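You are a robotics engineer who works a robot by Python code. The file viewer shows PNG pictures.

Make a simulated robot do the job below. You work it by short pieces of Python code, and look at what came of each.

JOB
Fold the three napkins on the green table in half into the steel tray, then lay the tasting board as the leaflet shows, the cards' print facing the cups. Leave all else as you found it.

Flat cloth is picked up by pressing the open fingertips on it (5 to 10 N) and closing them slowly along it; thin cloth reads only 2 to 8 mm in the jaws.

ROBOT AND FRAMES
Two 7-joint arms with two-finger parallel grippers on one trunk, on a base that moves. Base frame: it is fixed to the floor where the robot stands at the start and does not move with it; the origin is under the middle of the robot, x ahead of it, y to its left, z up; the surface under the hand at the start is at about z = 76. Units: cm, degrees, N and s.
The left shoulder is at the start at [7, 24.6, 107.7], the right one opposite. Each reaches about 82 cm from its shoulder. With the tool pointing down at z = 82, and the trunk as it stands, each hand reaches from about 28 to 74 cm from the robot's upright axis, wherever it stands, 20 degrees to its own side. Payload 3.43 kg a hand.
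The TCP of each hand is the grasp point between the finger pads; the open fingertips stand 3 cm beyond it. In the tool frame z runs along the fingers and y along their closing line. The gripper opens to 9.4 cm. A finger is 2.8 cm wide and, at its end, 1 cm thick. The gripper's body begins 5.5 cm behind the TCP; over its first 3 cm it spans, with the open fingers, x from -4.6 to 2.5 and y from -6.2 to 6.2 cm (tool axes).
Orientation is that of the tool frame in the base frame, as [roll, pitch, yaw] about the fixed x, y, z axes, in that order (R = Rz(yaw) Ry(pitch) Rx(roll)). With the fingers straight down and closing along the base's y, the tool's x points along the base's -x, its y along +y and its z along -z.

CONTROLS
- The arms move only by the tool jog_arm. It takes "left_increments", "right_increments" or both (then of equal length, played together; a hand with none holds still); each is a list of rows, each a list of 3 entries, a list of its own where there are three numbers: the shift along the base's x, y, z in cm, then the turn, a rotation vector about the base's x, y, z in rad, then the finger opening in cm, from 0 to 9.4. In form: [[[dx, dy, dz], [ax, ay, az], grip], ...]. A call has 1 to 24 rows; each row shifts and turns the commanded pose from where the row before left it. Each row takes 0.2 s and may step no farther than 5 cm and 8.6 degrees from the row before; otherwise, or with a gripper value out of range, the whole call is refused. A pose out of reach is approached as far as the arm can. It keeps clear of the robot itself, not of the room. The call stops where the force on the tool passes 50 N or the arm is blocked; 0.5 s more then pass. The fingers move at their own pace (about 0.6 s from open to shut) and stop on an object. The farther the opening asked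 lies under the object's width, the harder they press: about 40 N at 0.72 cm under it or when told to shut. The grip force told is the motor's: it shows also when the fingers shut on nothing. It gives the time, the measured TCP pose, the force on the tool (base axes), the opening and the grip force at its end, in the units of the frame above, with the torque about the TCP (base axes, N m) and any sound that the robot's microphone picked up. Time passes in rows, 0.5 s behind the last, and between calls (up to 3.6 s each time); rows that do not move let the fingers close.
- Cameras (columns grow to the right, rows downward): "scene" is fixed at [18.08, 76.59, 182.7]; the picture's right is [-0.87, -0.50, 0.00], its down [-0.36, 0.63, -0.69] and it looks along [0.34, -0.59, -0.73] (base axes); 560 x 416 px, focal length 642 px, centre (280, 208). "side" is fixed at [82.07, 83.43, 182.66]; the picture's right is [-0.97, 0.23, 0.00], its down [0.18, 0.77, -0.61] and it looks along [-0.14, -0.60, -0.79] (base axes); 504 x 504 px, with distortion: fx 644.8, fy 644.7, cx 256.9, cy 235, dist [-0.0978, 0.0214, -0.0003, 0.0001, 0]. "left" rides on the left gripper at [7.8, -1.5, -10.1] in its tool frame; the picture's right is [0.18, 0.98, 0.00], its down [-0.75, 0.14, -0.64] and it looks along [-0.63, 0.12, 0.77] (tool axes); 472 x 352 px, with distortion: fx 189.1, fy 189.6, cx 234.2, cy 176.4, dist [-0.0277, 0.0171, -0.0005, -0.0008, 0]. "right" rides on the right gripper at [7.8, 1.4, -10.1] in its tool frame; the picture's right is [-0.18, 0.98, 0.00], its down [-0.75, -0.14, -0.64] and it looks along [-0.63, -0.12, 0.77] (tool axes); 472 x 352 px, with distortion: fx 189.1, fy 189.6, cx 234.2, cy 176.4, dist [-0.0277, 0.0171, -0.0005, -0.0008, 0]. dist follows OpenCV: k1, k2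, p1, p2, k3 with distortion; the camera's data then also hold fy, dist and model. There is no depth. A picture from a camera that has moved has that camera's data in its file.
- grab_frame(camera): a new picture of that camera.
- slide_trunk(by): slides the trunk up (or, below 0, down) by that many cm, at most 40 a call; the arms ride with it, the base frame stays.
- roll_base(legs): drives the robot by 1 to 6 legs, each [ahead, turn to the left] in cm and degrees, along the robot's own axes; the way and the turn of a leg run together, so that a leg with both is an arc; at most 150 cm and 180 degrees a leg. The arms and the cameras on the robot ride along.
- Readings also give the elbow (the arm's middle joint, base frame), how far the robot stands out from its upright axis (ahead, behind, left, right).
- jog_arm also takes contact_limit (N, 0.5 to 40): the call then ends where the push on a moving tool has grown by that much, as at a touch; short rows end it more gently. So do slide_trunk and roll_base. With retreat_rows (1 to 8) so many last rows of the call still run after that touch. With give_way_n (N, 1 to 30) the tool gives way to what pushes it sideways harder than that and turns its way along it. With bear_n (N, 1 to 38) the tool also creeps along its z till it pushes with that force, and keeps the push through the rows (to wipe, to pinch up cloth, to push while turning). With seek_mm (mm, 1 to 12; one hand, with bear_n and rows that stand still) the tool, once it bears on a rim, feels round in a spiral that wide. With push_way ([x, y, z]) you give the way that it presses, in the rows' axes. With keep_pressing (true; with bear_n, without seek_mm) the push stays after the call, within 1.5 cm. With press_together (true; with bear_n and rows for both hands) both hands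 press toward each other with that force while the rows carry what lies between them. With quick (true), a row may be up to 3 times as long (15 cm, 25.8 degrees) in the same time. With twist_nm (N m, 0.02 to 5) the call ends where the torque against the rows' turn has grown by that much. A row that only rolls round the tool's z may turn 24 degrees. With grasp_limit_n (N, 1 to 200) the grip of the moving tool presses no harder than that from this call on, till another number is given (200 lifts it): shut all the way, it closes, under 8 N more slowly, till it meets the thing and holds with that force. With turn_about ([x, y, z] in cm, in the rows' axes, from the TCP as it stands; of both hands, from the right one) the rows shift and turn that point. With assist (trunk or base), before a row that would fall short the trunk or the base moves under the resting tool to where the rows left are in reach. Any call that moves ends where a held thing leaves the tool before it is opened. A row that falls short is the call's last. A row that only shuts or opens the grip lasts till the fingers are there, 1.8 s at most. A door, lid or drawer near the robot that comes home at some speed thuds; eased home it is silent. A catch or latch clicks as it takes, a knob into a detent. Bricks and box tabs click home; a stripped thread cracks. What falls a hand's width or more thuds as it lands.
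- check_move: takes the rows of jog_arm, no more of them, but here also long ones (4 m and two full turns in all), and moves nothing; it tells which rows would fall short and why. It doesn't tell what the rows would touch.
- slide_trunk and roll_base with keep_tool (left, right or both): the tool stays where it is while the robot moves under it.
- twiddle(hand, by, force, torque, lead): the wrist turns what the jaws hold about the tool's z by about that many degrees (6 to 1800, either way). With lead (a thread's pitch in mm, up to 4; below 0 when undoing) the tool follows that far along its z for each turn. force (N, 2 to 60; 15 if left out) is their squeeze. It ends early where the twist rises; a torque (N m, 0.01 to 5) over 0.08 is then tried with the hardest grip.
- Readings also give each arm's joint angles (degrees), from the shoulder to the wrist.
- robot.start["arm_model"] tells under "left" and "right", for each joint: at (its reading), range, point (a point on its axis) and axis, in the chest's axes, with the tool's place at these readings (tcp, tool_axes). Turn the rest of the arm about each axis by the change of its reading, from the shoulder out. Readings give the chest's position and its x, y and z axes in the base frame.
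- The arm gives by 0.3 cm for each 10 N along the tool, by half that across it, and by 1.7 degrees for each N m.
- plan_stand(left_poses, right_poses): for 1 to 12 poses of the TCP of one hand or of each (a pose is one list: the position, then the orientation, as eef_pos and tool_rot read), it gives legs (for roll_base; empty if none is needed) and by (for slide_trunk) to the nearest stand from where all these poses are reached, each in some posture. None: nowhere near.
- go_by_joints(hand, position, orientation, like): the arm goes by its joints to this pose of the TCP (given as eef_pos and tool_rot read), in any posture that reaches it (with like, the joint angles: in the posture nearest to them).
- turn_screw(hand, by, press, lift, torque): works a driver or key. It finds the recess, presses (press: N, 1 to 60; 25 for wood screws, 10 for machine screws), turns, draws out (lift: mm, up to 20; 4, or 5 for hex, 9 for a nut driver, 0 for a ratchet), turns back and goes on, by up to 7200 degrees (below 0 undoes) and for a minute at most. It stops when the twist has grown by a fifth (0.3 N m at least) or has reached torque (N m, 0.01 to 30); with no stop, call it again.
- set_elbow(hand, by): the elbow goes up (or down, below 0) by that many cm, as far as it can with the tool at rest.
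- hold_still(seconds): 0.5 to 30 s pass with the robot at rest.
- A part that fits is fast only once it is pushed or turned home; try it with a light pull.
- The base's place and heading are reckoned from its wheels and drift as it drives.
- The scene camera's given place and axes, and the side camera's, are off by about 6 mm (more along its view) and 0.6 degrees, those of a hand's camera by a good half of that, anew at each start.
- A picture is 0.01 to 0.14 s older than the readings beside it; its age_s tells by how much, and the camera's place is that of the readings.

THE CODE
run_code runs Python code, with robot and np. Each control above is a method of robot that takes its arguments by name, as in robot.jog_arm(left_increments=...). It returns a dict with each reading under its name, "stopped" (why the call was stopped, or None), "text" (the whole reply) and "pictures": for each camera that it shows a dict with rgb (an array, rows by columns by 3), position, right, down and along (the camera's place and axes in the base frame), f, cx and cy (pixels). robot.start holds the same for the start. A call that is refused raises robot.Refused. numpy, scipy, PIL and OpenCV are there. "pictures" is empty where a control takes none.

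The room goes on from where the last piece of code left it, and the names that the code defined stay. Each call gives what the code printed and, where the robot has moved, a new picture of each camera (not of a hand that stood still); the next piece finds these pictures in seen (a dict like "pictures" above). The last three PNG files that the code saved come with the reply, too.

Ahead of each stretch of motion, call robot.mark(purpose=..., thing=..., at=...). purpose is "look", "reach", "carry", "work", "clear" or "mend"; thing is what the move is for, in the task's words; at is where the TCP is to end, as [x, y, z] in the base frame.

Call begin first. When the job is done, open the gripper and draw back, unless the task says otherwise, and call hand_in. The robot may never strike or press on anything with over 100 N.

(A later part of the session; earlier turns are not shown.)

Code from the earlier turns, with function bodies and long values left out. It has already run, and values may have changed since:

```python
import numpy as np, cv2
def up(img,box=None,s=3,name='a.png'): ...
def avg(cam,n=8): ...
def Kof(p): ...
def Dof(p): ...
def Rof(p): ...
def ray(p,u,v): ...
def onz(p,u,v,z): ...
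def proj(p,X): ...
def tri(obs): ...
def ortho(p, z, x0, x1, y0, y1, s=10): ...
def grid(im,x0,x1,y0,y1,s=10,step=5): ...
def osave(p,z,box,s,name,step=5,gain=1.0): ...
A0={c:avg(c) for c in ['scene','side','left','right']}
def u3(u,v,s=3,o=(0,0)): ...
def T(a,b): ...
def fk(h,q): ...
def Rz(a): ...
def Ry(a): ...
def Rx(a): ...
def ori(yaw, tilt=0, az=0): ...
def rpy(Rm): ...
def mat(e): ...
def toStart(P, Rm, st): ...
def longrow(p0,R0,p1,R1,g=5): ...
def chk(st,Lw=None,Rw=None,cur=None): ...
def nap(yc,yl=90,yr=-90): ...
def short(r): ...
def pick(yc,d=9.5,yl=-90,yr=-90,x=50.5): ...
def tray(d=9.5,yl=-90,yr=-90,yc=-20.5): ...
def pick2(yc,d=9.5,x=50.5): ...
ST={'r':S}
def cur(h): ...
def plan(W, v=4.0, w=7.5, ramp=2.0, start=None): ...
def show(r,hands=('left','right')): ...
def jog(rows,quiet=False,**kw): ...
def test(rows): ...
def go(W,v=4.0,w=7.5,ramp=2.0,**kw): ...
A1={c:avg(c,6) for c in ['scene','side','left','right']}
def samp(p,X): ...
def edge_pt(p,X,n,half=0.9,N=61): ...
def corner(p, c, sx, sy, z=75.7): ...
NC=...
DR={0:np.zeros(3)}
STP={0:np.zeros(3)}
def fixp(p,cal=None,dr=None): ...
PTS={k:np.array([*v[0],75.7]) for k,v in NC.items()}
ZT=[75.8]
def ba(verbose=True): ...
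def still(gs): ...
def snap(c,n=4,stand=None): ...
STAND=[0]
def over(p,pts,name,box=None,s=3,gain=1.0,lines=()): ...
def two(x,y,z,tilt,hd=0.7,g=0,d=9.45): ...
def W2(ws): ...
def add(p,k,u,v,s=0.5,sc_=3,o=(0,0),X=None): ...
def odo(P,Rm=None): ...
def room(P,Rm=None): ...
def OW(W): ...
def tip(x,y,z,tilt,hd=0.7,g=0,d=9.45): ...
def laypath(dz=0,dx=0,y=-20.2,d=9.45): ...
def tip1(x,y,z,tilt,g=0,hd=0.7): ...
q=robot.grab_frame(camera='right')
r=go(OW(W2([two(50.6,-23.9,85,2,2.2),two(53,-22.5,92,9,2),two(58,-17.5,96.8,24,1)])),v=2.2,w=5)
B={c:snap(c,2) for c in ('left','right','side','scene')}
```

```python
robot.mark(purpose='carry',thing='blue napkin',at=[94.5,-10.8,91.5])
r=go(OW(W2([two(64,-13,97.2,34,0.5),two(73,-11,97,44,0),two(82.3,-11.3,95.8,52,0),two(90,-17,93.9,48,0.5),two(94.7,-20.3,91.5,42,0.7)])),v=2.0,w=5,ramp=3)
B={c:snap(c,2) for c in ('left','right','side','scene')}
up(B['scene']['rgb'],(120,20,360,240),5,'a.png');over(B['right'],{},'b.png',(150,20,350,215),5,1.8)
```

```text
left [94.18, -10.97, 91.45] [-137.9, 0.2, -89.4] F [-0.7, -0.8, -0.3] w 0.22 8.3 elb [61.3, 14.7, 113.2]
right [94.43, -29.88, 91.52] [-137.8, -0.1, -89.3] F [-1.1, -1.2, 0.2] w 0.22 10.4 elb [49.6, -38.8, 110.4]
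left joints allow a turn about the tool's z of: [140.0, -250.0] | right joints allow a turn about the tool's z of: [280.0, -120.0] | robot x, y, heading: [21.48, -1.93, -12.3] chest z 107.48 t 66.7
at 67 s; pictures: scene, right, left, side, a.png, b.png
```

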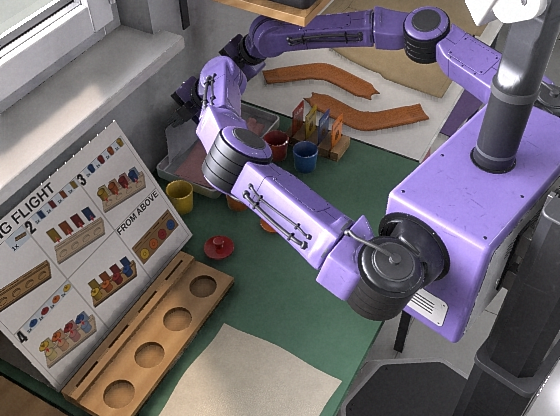

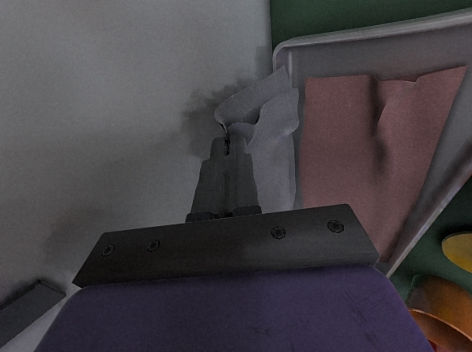

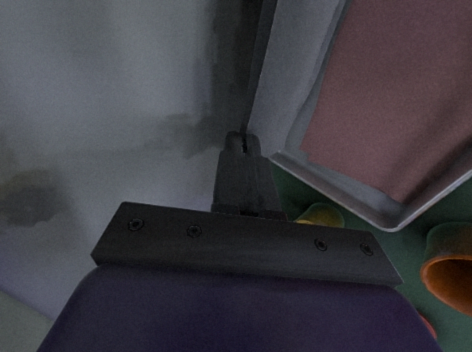

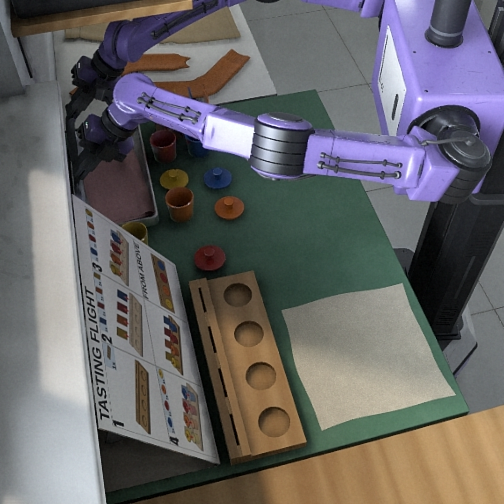

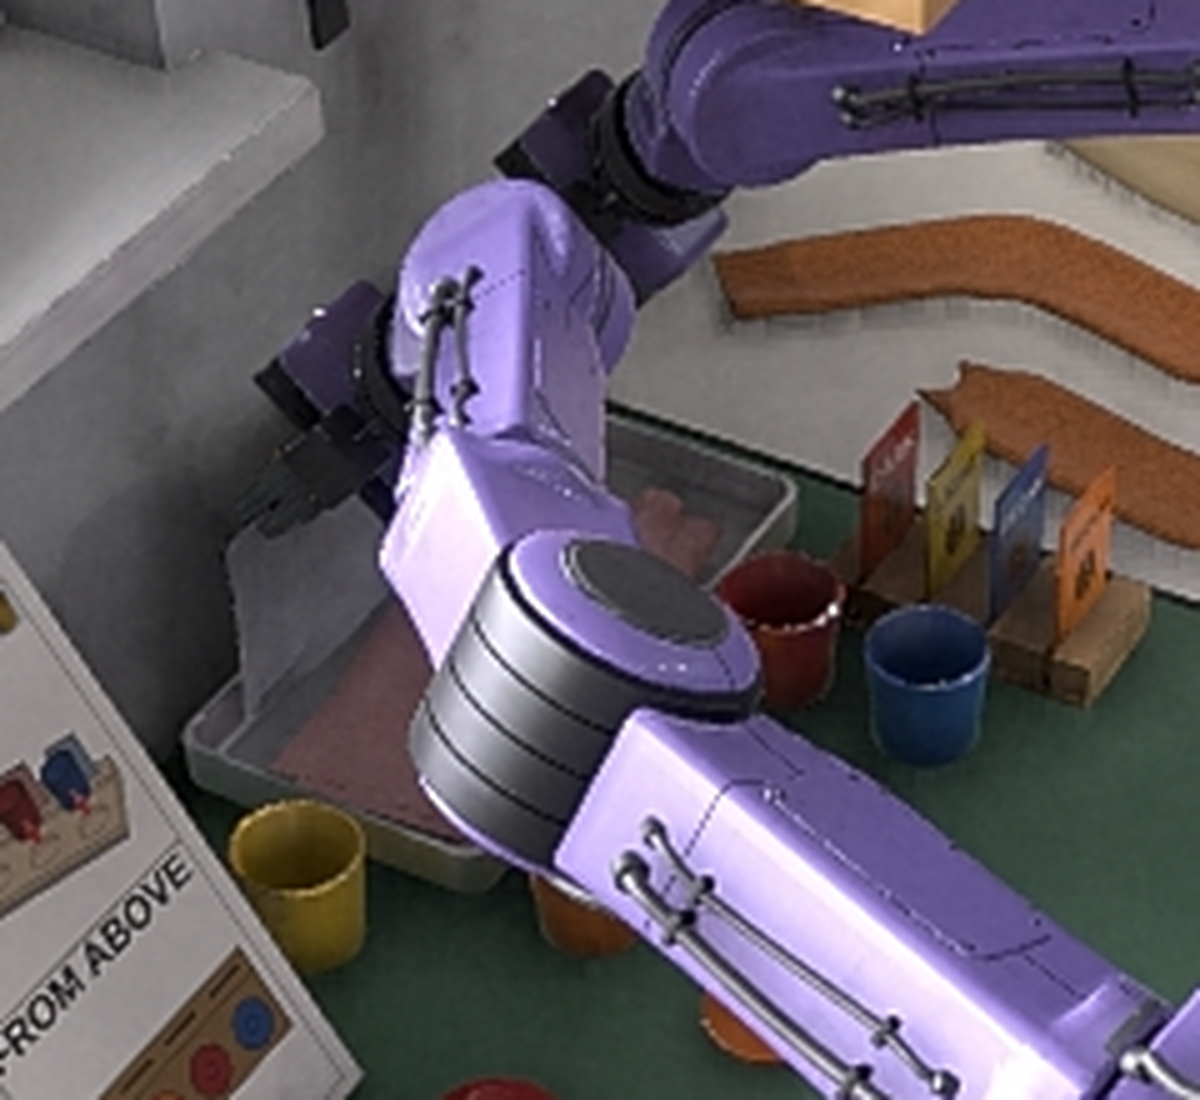

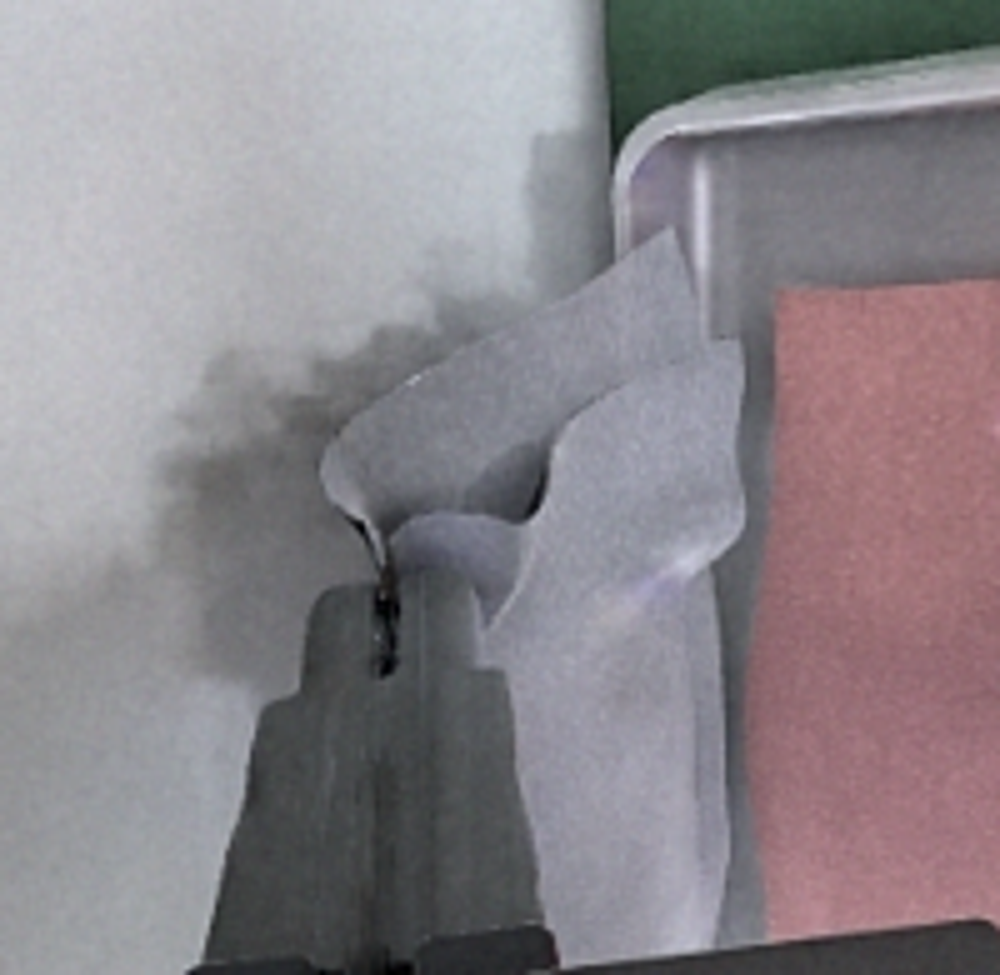

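```python
robot.mark(purpose='work',thing='blue napkin',at=[85.6,-11,81.4])
ws=[tip(x,-20.3,z,t) for x,z,t in [(97.0,87.8,41),(95.2,86.1,37),(92.4,83.8,29),(89.4,81.0,21),(87.2,79.0,16),(86.4,78.5,15)]]
r=go(OW(W2(ws)),v=0.9,w=3,ramp=2)
def traypics():
    global B
    B={c:snap(c,3) for c in ('left','right','side')}
    osave(fixp(B['left']),77,(80,102,-26,0),36,'a.png',step=2,gain=1.8);osave(fixp(B['right']),77,(80,102,-40,-14),36,'b.png',step=2,gain=1.8);osave(fixp(B['side']),77,(80,102,-40,0),30,'c.png',step=2,gain=2.2)
traypics()
```

```text
left [85.2, -11.04, 81.41] [-165.0, 0.0, -89.4] F [-0.2, -0.7, -0.1] w 0.22 8.1 elb [62.0, 15.4, 109.4]
right [85.42, -29.96, 81.37] [-164.9, -0.3, -89.2] F [0.1, 1.8, -0.1] w 0.22 11.0 elb [49.4, -39.7, 108.0]
left joints allow a turn about the tool's z of: [120.0, -260.0] | right joints allow a turn about the tool's z of: [260.0, -130.0] | robot x, y, heading: [21.48, -1.93, -12.3] chest z 107.6 t 71.2
at 71 s; pictures: scene, right, left, side, a.png, b.png, c.png
```

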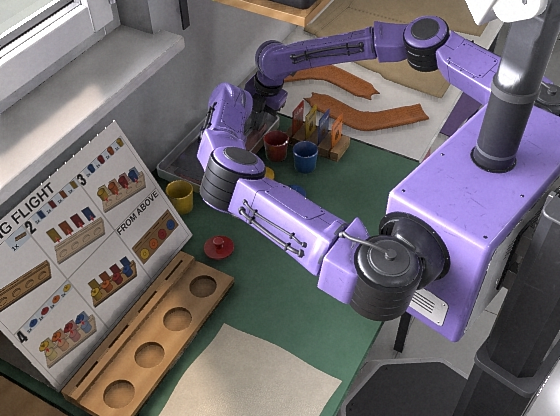

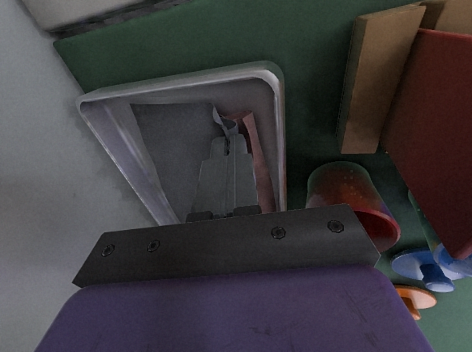

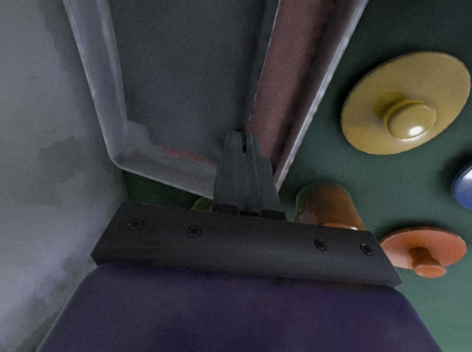

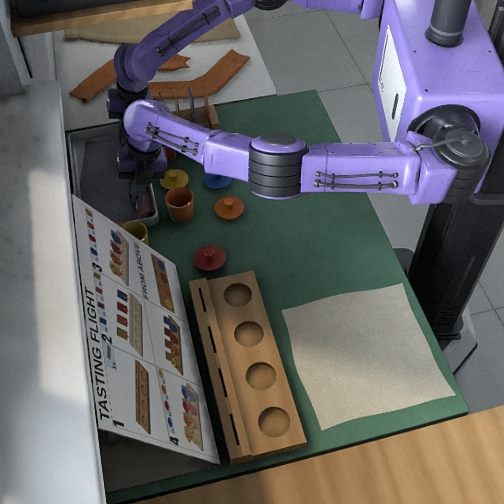

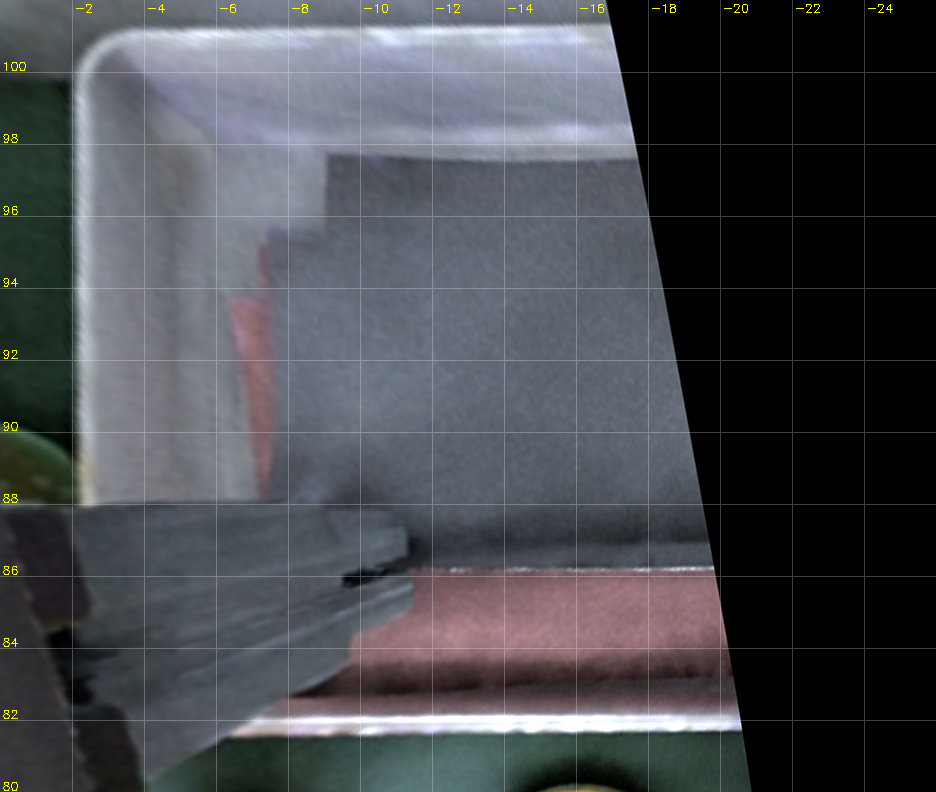

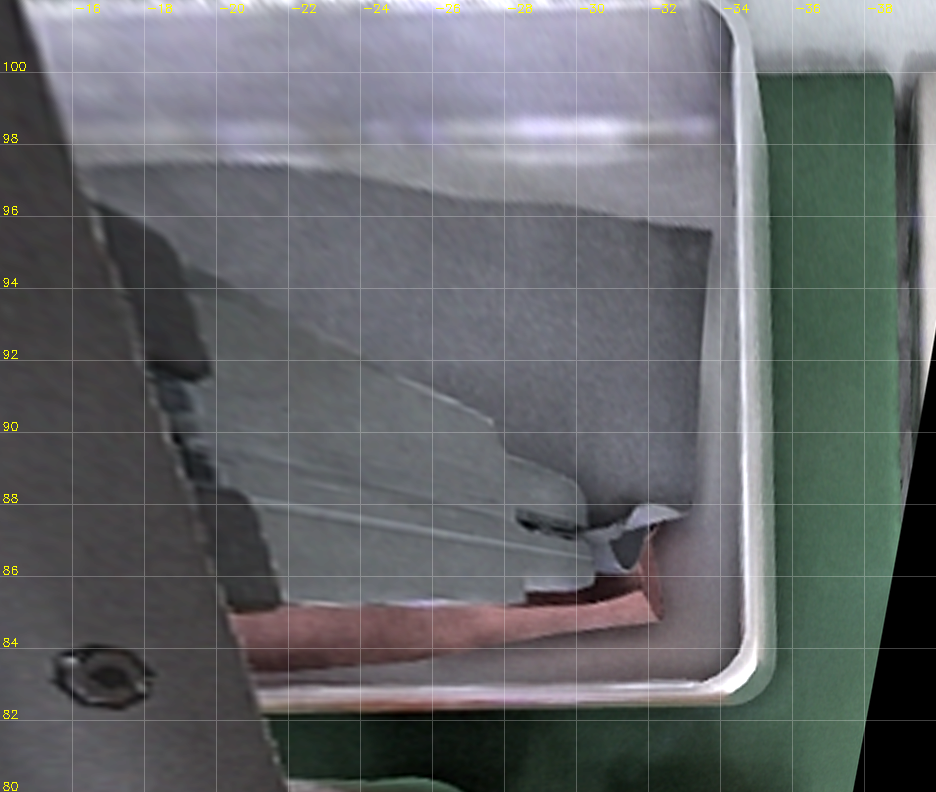

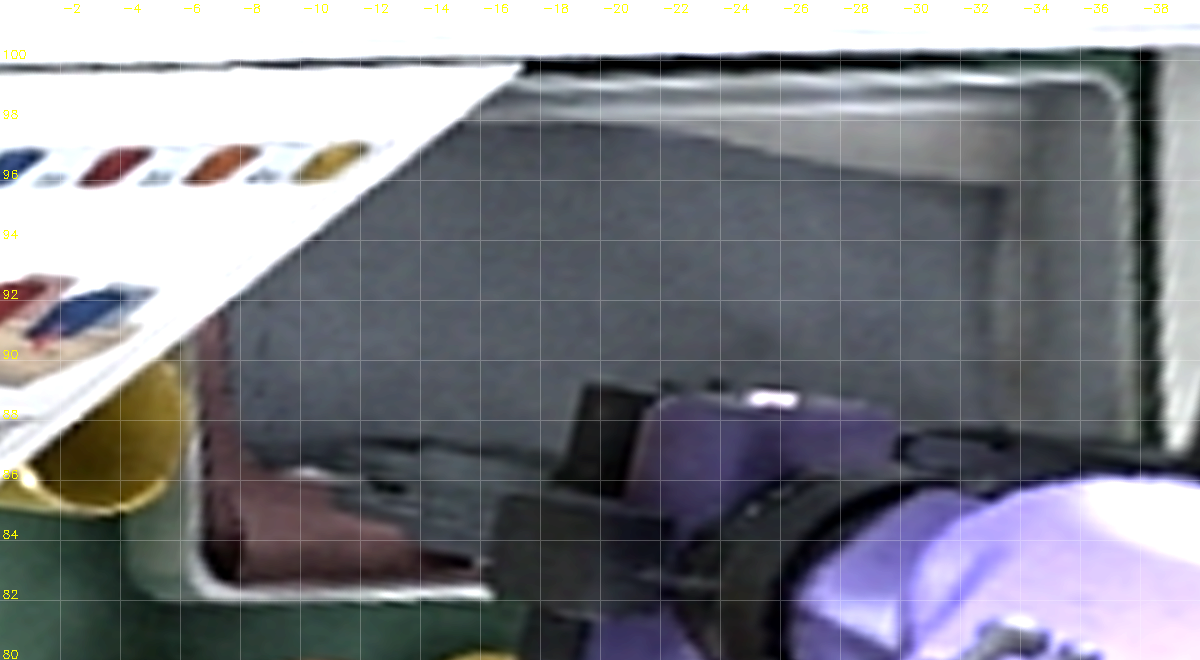

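```python
robot.mark(purpose='clear',thing='blue napkin',at=[83.8,-11,84.8])
rows=plan(OW(W2([tip(86.1,-20.35,79.0,15,g=2),tip(85.2,-20.35,80.1,15,g=2),tip(84.6,-20.35,82,16,g=2)])),v=1.0,w=3,ramp=1.5)
for h in rows:
    for a in rows[h]: a[2]=2.0
    rows[h]=still([1.6,2])+rows[h]
r=jog(rows)
traypics()
```

```text
left [83.32, -11.11, 84.88] [-164.3, -0.1, -89.0] F [-0.2, 0.3, 0.0] w 2.02 0.1 elb [61.9, 16.9, 112.0]
right [83.57, -30.02, 84.82] [-164.0, 0.2, -89.7] F [0.1, -0.5, -0.6] w 2.02 0.0 elb [47.9, -42.3, 110.4]
left joints allow a turn about the tool's z of: [130.0, -220.0] | right joints allow a turn about the tool's z of: [260.0, -130.0] | robot x, y, heading: [21.48, -1.93, -12.3] chest z 107.46 t 74.2
at 74 s; pictures: scene, right, left, side, a.png, b.png, c.png
```

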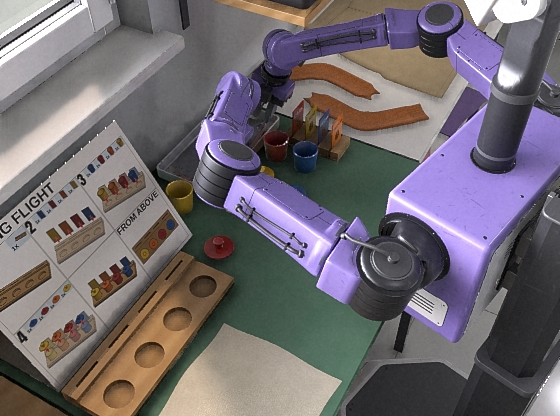

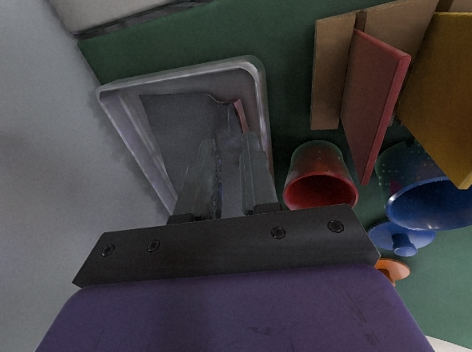

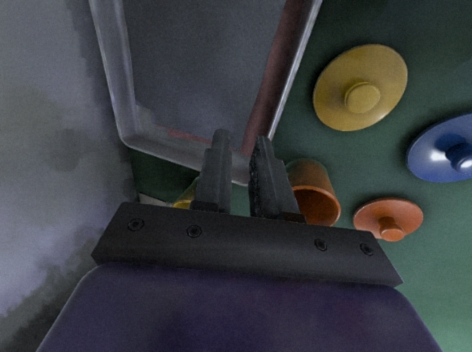

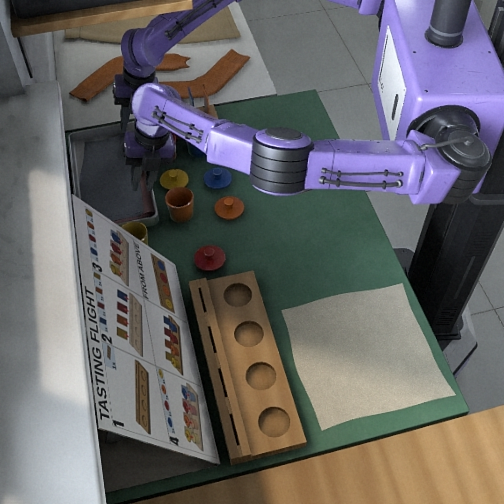

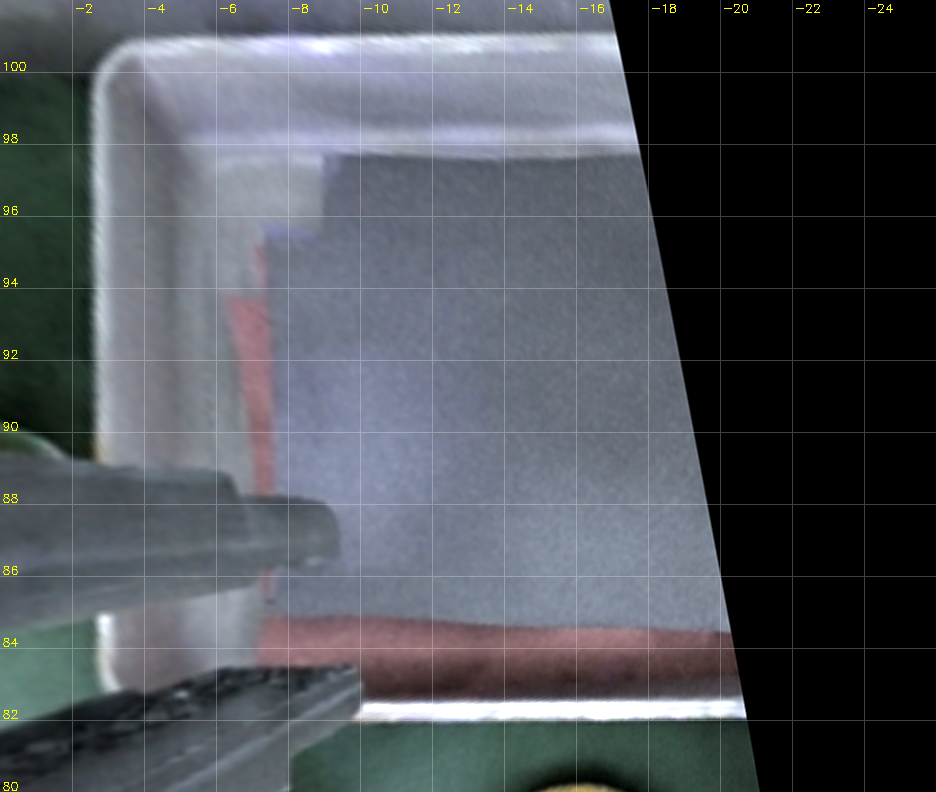

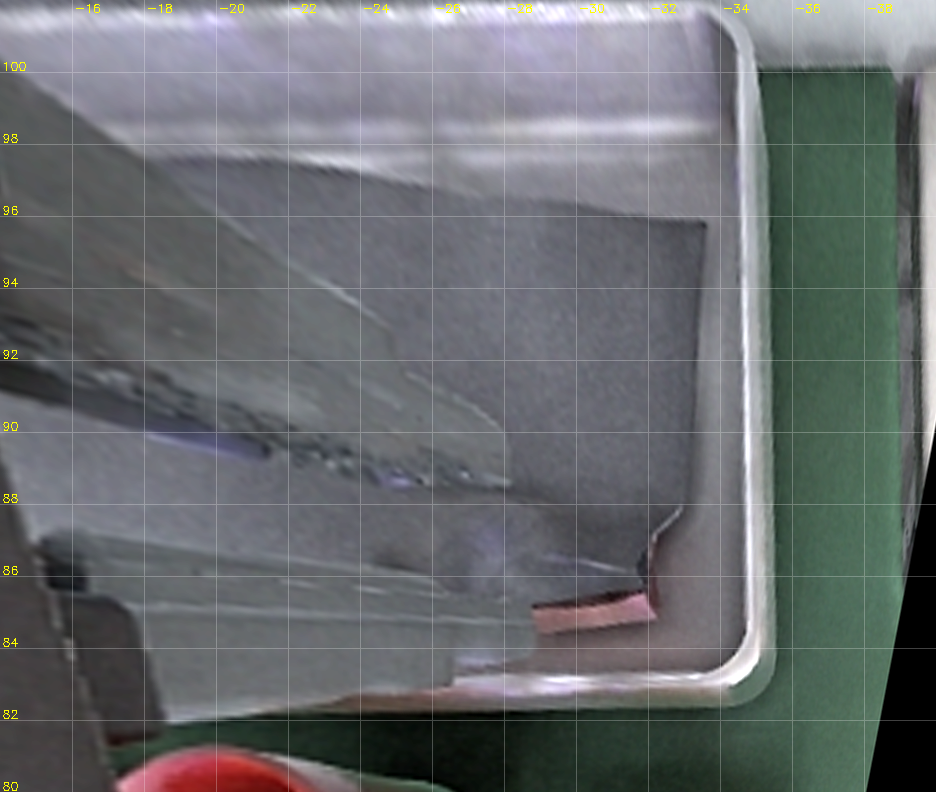

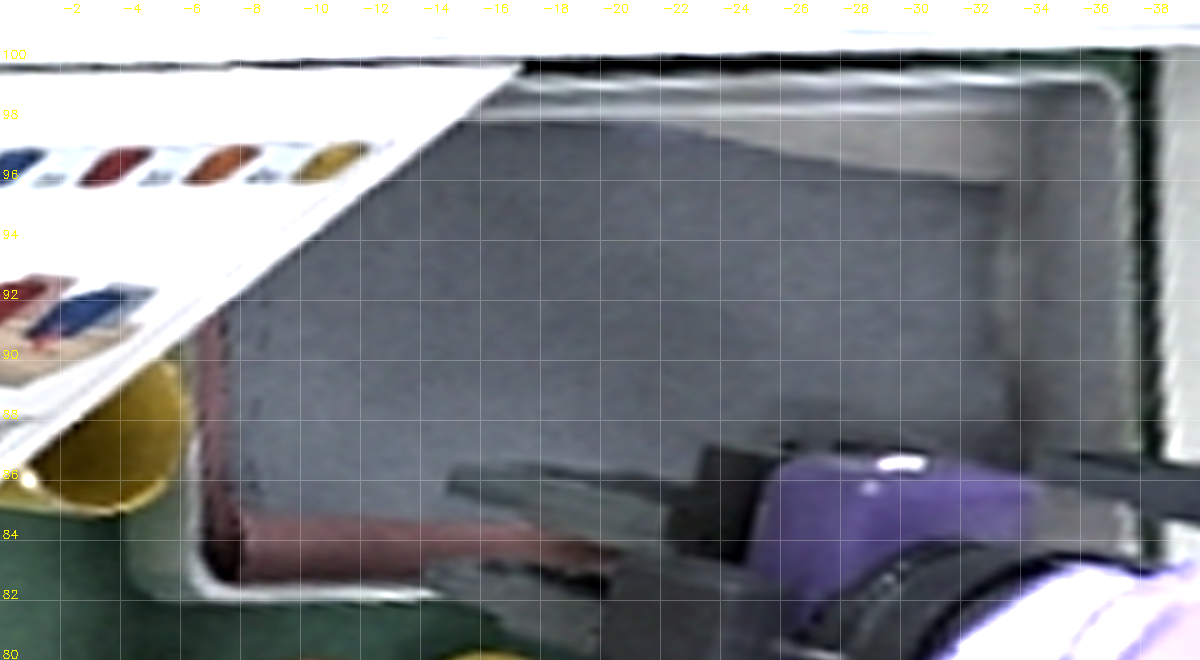

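```python
robot.mark(purpose='mend',thing='blue napkin',at=[93.2,-10.8,79.4])
r=go(OW({'left':[tip1(92.5,-11.2,81,31),tip1(96.0,-11.7,79,38),tip1(97.1,-11.9,77.45,40)]}),v=2.2,w=5)
if r:
    r=jog({'left':still([0]*4)+[[[-1.9/7,1.3/7,0],[0,0,0],0]]*7+still([0])},bear_n=3)
    robot.mark(purpose='clear',thing='blue napkin',at=[85,-11,87])
    r=go(OW({'left':[tip1(94.7,-10.7,79.5,38),tip1(87.5,-10.9,84.5,26)]}),v=2.5,w=5)
    traypics()
```

```text
left [94.79, -12.07, 79.8] [-140.1, 0.0, -89.2] F [-0.4, -0.4, -0.9] w 0.0 30.9 elb [60.8, 10.9, 105.3]
left joints allow a turn about the tool's z of: [140.0, -220.0] | robot x, y, heading: [21.48, -1.93, -12.3] chest z 107.47 t 76.4
left [93.6, -10.85, 79.42] [-139.5, -0.1, -89.3] F [1.2, -0.9, 8.9] w 0.0 30.8 elb [61.5, 13.0, 106.4]
left joints allow a turn about the tool's z of: [150.0, -240.0] | robot x, y, heading: [21.48, -1.93, -12.3] chest z 107.47 t 79.0
left [85.86, -10.93, 86.69] [-154.1, 0.3, -89.4] F [-0.2, 0.6, -0.3] w 0.0 31.0 elb [61.7, 16.9, 113.3]
left joints allow a turn about the tool's z of: [140.0, -260.0] | robot x, y, heading: [21.48, -1.93, -12.3] chest z 107.46 t 80.9
at 81 s; pictures: scene, left, side, a.png, b.png, c.png
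```

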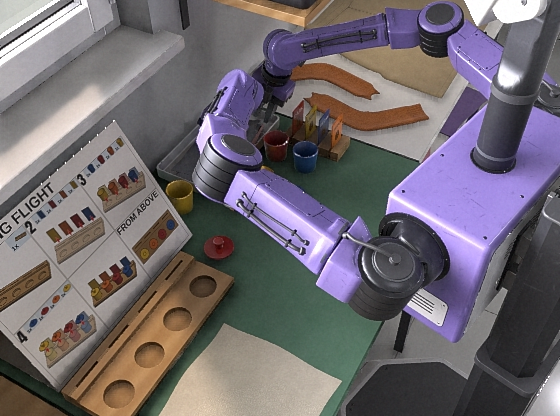

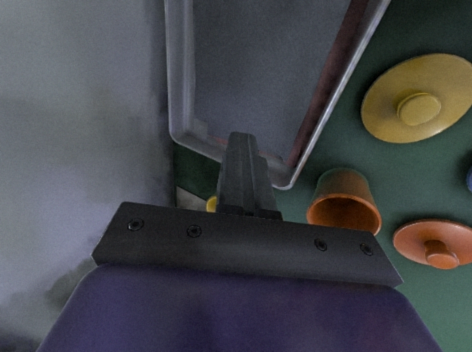

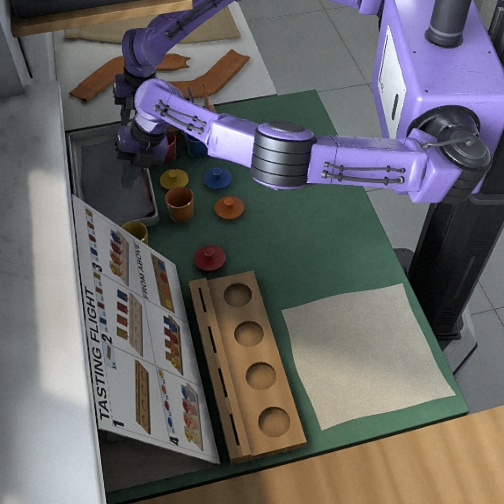

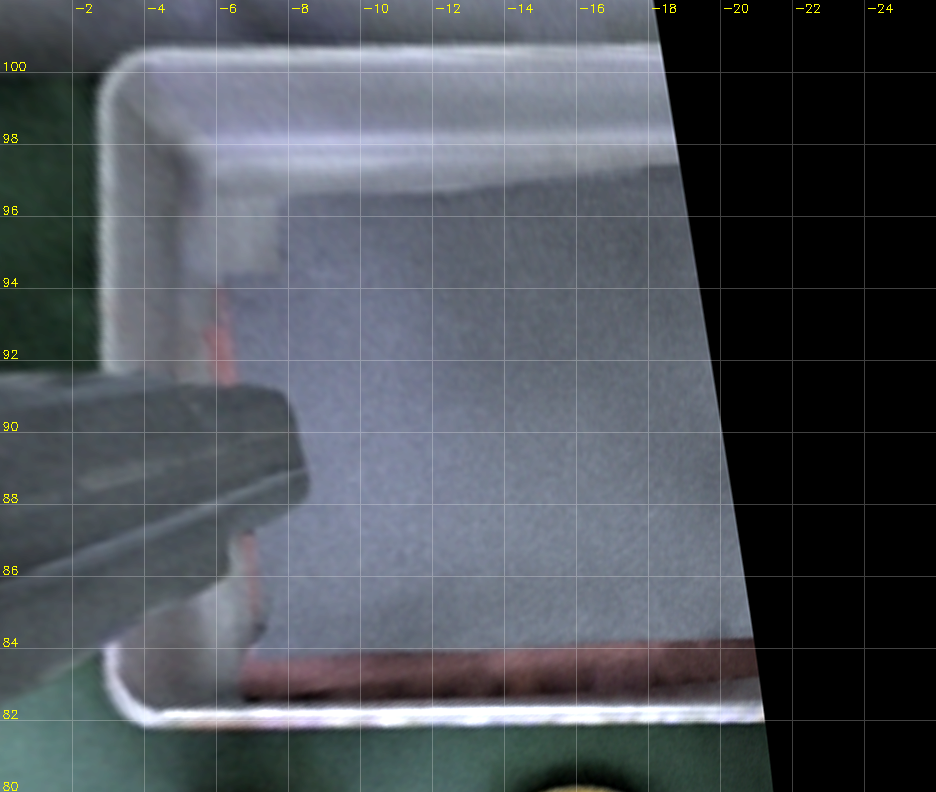

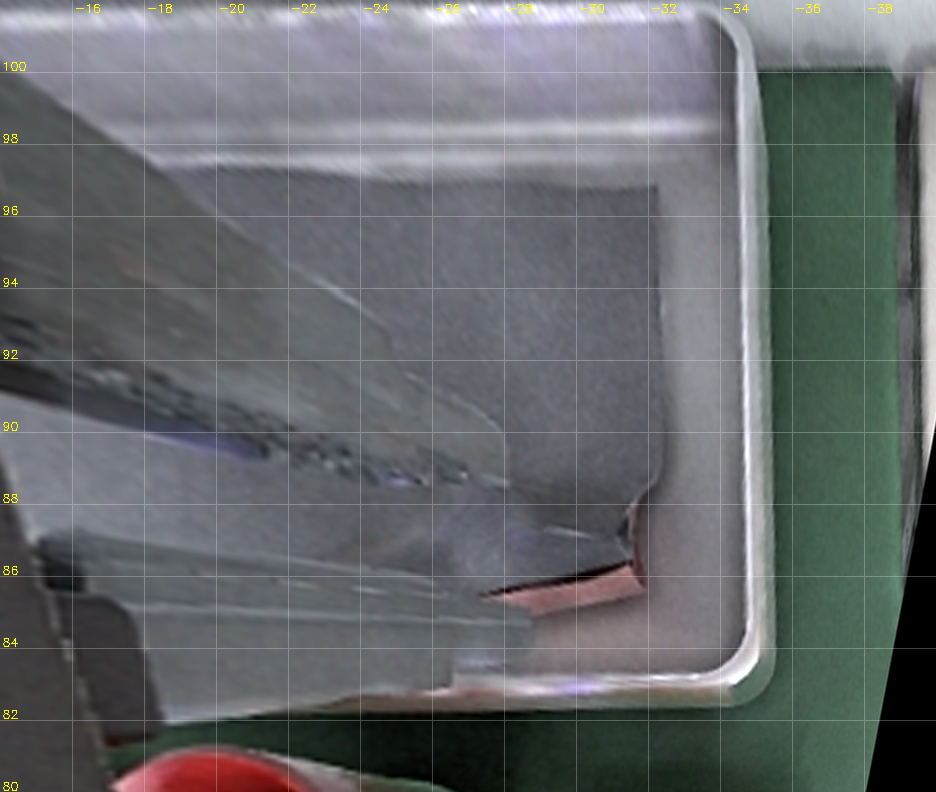

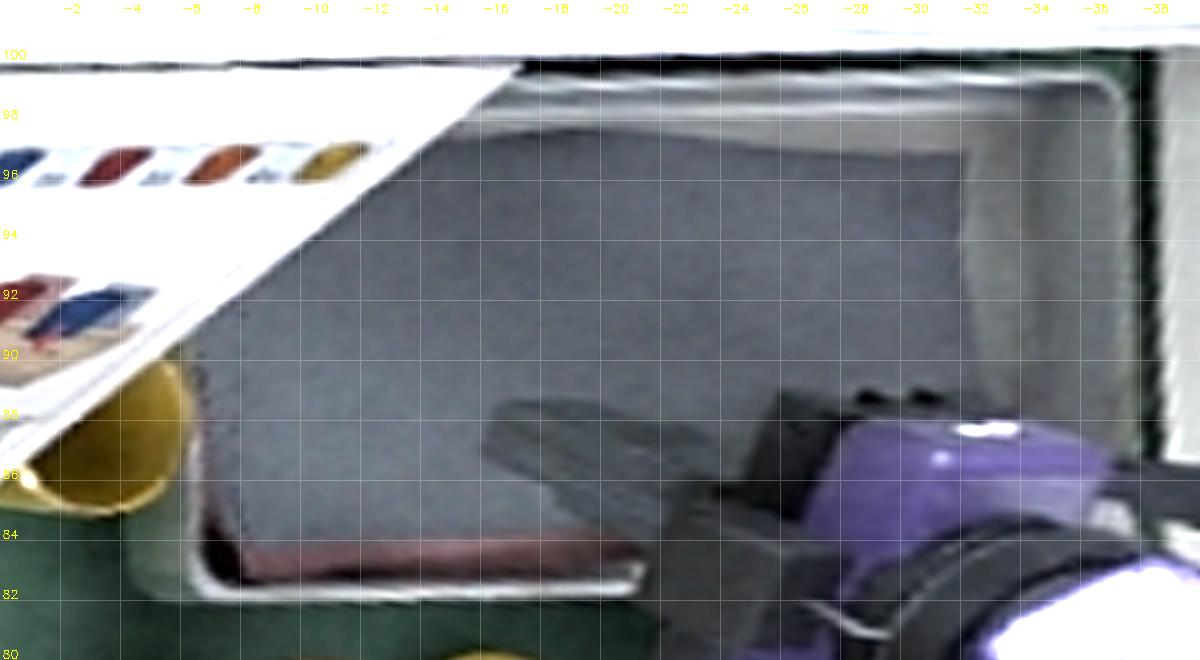

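```python
def viaturn(W,dh,ahead=0):
    # poses (odometry frame) wanted after the base turns by dh -> poses to take now
    c=np.r_[ST['r']['robot x, y, heading'][:2],0];Q=Rz(-dh)
    return {h:[(c+Q@(a[0]-c),Q@a[1],a[2]) for a in ws] for h,ws in W.items()}
def cat(*Ws): return {h:sum([W[h] for W in Ws],[]) for h in Ws[0]}
for dh in (25,30,35,40,45):
    W=cat(OW(W2([tip(82,-19,88.5,33,g=3)])),viaturn(OW(W2([two(50,34.2,88,0,1.35,4.5),two(50,34.2,79,0,1.35,4.5),two(51,34,88,5,1),two(53,31,97,25,5)])),dh))
    print(dh,W['left'][1][0],W['right'][1][0],test(plan(W)))
p=fixp(A1['left'])
for q in [(392,212),(415,262),(470,300),(385,97),(430,85)]: print(q,onz(p,*q,0),onz(p,*q,76))
over(A1['left'],{},'a.png',gain=1.2)
```

```text
25 [65.99 27.4  88.  ] [58.41 10.09 88.  ] every row is in reach
30 [68.38 23.41 88.  ] [59.32  6.82 88.  ] every row is in reach
35 [70.41 19.23 88.  ] [59.94  3.49 88.  ] every row is in reach
40 [72.07 14.88 88.  ] [60.27  0.12 88.  ] every row is in reach
45 [73.34 10.41 88.  ] [60.3  -3.27 88.  ] every row is in reach
(392, 212) [-97.28 101.16   0.  ] [19.76 27.67 76.  ]
(415, 262) [-185.42  172.97    0.  ] [ 0.63 43.25 76.  ]
(470, 300) [-354.62  259.38    0.  ] [-36.08  61.99  76.  ]
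(385, 97) [-28.49  22.51   0.  ] [34.68 10.6  76.  ]
(430, 85) [-45.88  13.75   0.  ] [30.91  8.7  76.  ]
at 81 s; pictures: scene, side, a.png
```

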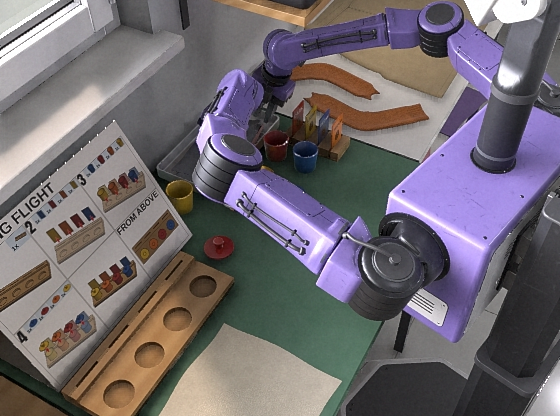

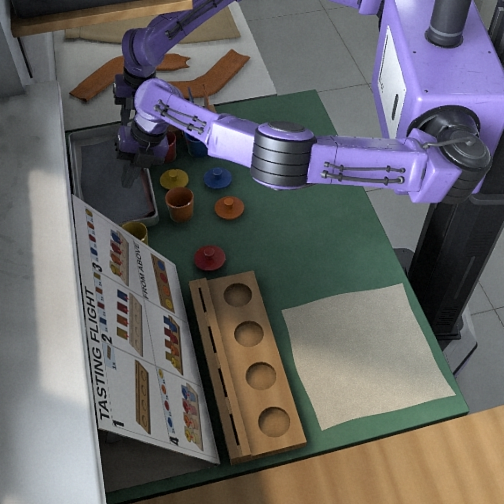

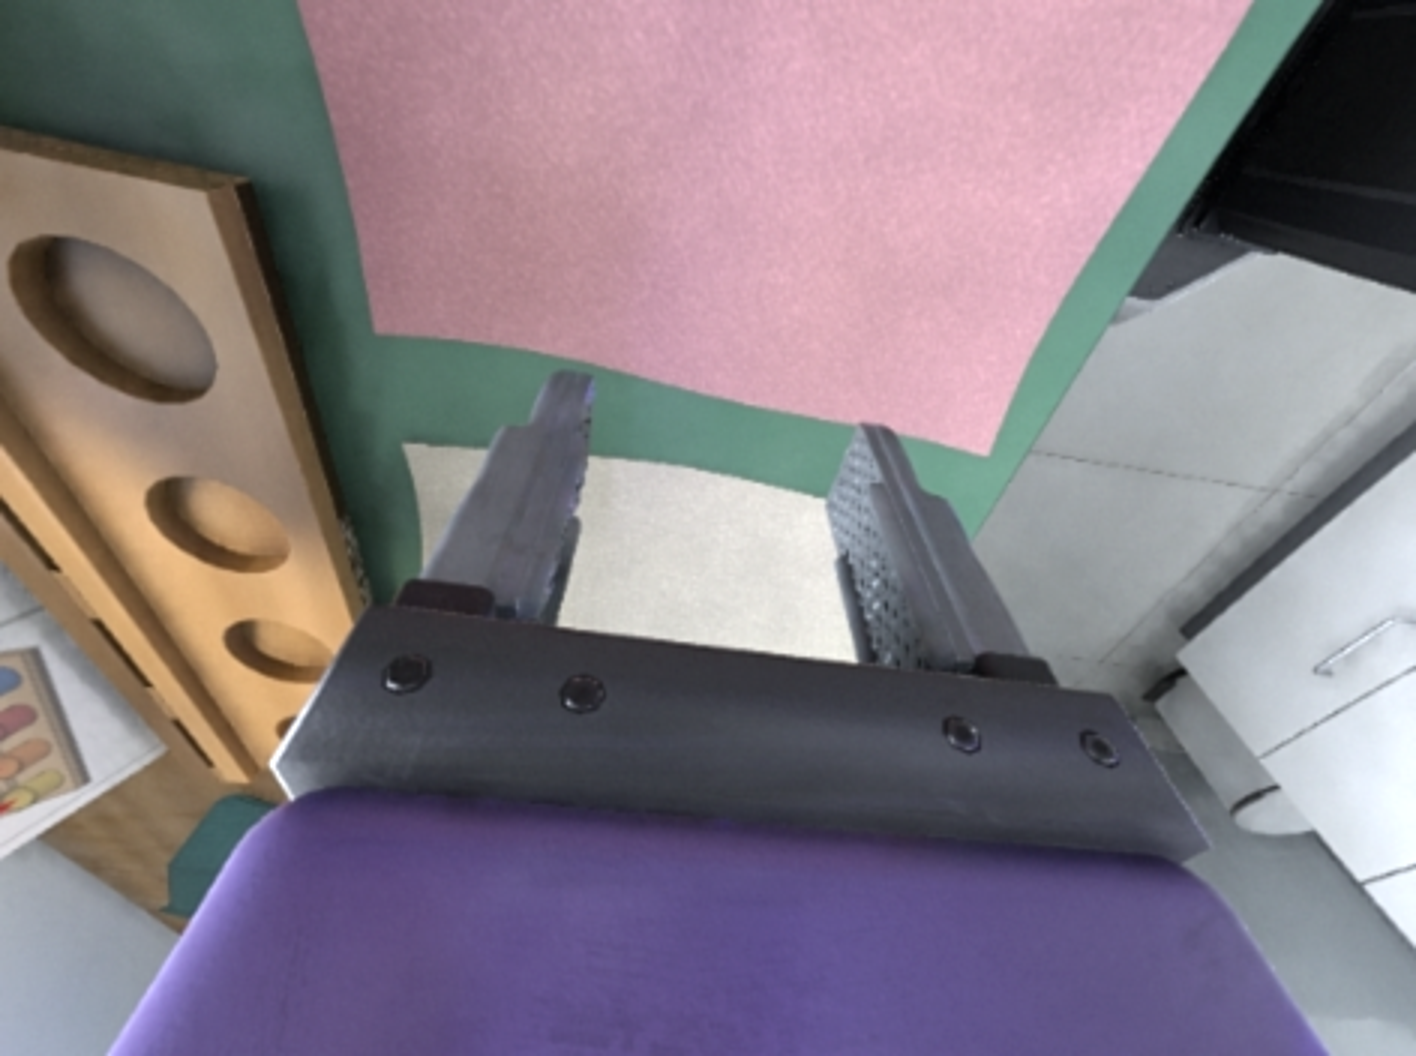

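```python
sc=fixp(A0['scene']);n=Rz(-12.3)@np.array([0,1,0]);c0=np.array([21.45,-1.96,0])+17.7*n
for q in [(450,341),(415,320)]:
    o,d=ray(sc,*q);zb=o+d*((c0-o)@n)/(d@n);print('chest bottom',zb)
assert zb[2]>82
robot.mark(purpose='reach',thing='cream napkin',at=[49.5,43.7,79])
W=cat(OW(W2([tip(82.5,-18.5,88,31,g=2.8),two(74,-4,90.5,18,-12,g=4)])),viaturn(OW(W2([two(50,34.2,87.5,0,1.35,4.9)])),30))
r=go(W,v=4,w=7)
if r and not r['stopped']:
    r=robot.roll_base(legs=[[0,30]]);ST['r']=r;show(r)
    STAND[0]=2;STP[2]=np.array(r['robot x, y, heading'],float);DR[2]=DR[1].copy()
    B={c:snap(c,4) for c in ('left','right','side','scene')}
    osave(fixp(B['left']),76.2,(33,82,25,58),20,'a.png',step=2);osave(fixp(B['right']),76.2,(33,82,10,43),20,'b.png',step=2)
    for c,k in (('left','cFL'),('left','cNL'),('right','cFR'),('right','cNR')):
        o=corner(fixp(B[c]),PTS[k][:2],*NC[k][1:],z=ZT[0]);print(c,k,o,PTS[k])
```

```text
chest bottom [22.04 16.03 93.66]
chest bottom [28.38 14.65 93.02]
left [68.34, 23.36, 87.5] [179.9, -0.1, -118.6] F [-0.4, 0.4, -0.6] w 4.9 0.0 elb [44.8, 47.0, 110.5]
right [59.3, 6.83, 87.55] [179.9, 0.0, -118.6] F [0.0, -0.9, 0.1] w 4.93 0.1 elb [49.7, -23.3, 117.9]
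left joints allow a turn about the tool's z of: [70.0, -270.0] | right joints allow a turn about the tool's z of: [50.0, -250.0] | robot x, y, heading: [21.48, -1.93, -12.3] chest z 107.45 t 84.6
left [49.22, 43.56, 87.48] [179.8, 0.0, -88.4] F [-0.3, -0.2, 0.4] w 4.9 0.1 elb [17.0, 52.1, 110.5]
right [49.73, 24.72, 87.51] [179.9, 0.1, -88.4] F [0.5, 0.6, -0.1] w 4.93 0.1 elb [56.4, -6.2, 117.9]
robot x, y, heading: [21.13, -2.07, 17.6] chest z 107.45 t 86.7
left cFL (array([61.87, 47.13, 76.17]), np.float64(0.009128239527883792)) [61.71 47.04 76.17]
left cNL (array([36.53, 46.86, 76.17]), np.float64(0.016249975989596224)) [36.38 46.64 76.18]
right cFR (array([62.5 , 22.24, 76.17]), np.float64(0.01844370274991321)) [62.27 22.   76.22]
right cNR (array([37.25, 21.76, 76.17]), np.float64(0.013010477367293233)) [36.98 21.65 76.18]
at 87 s; pictures: scene, right, left, side, a.png, b.png
```

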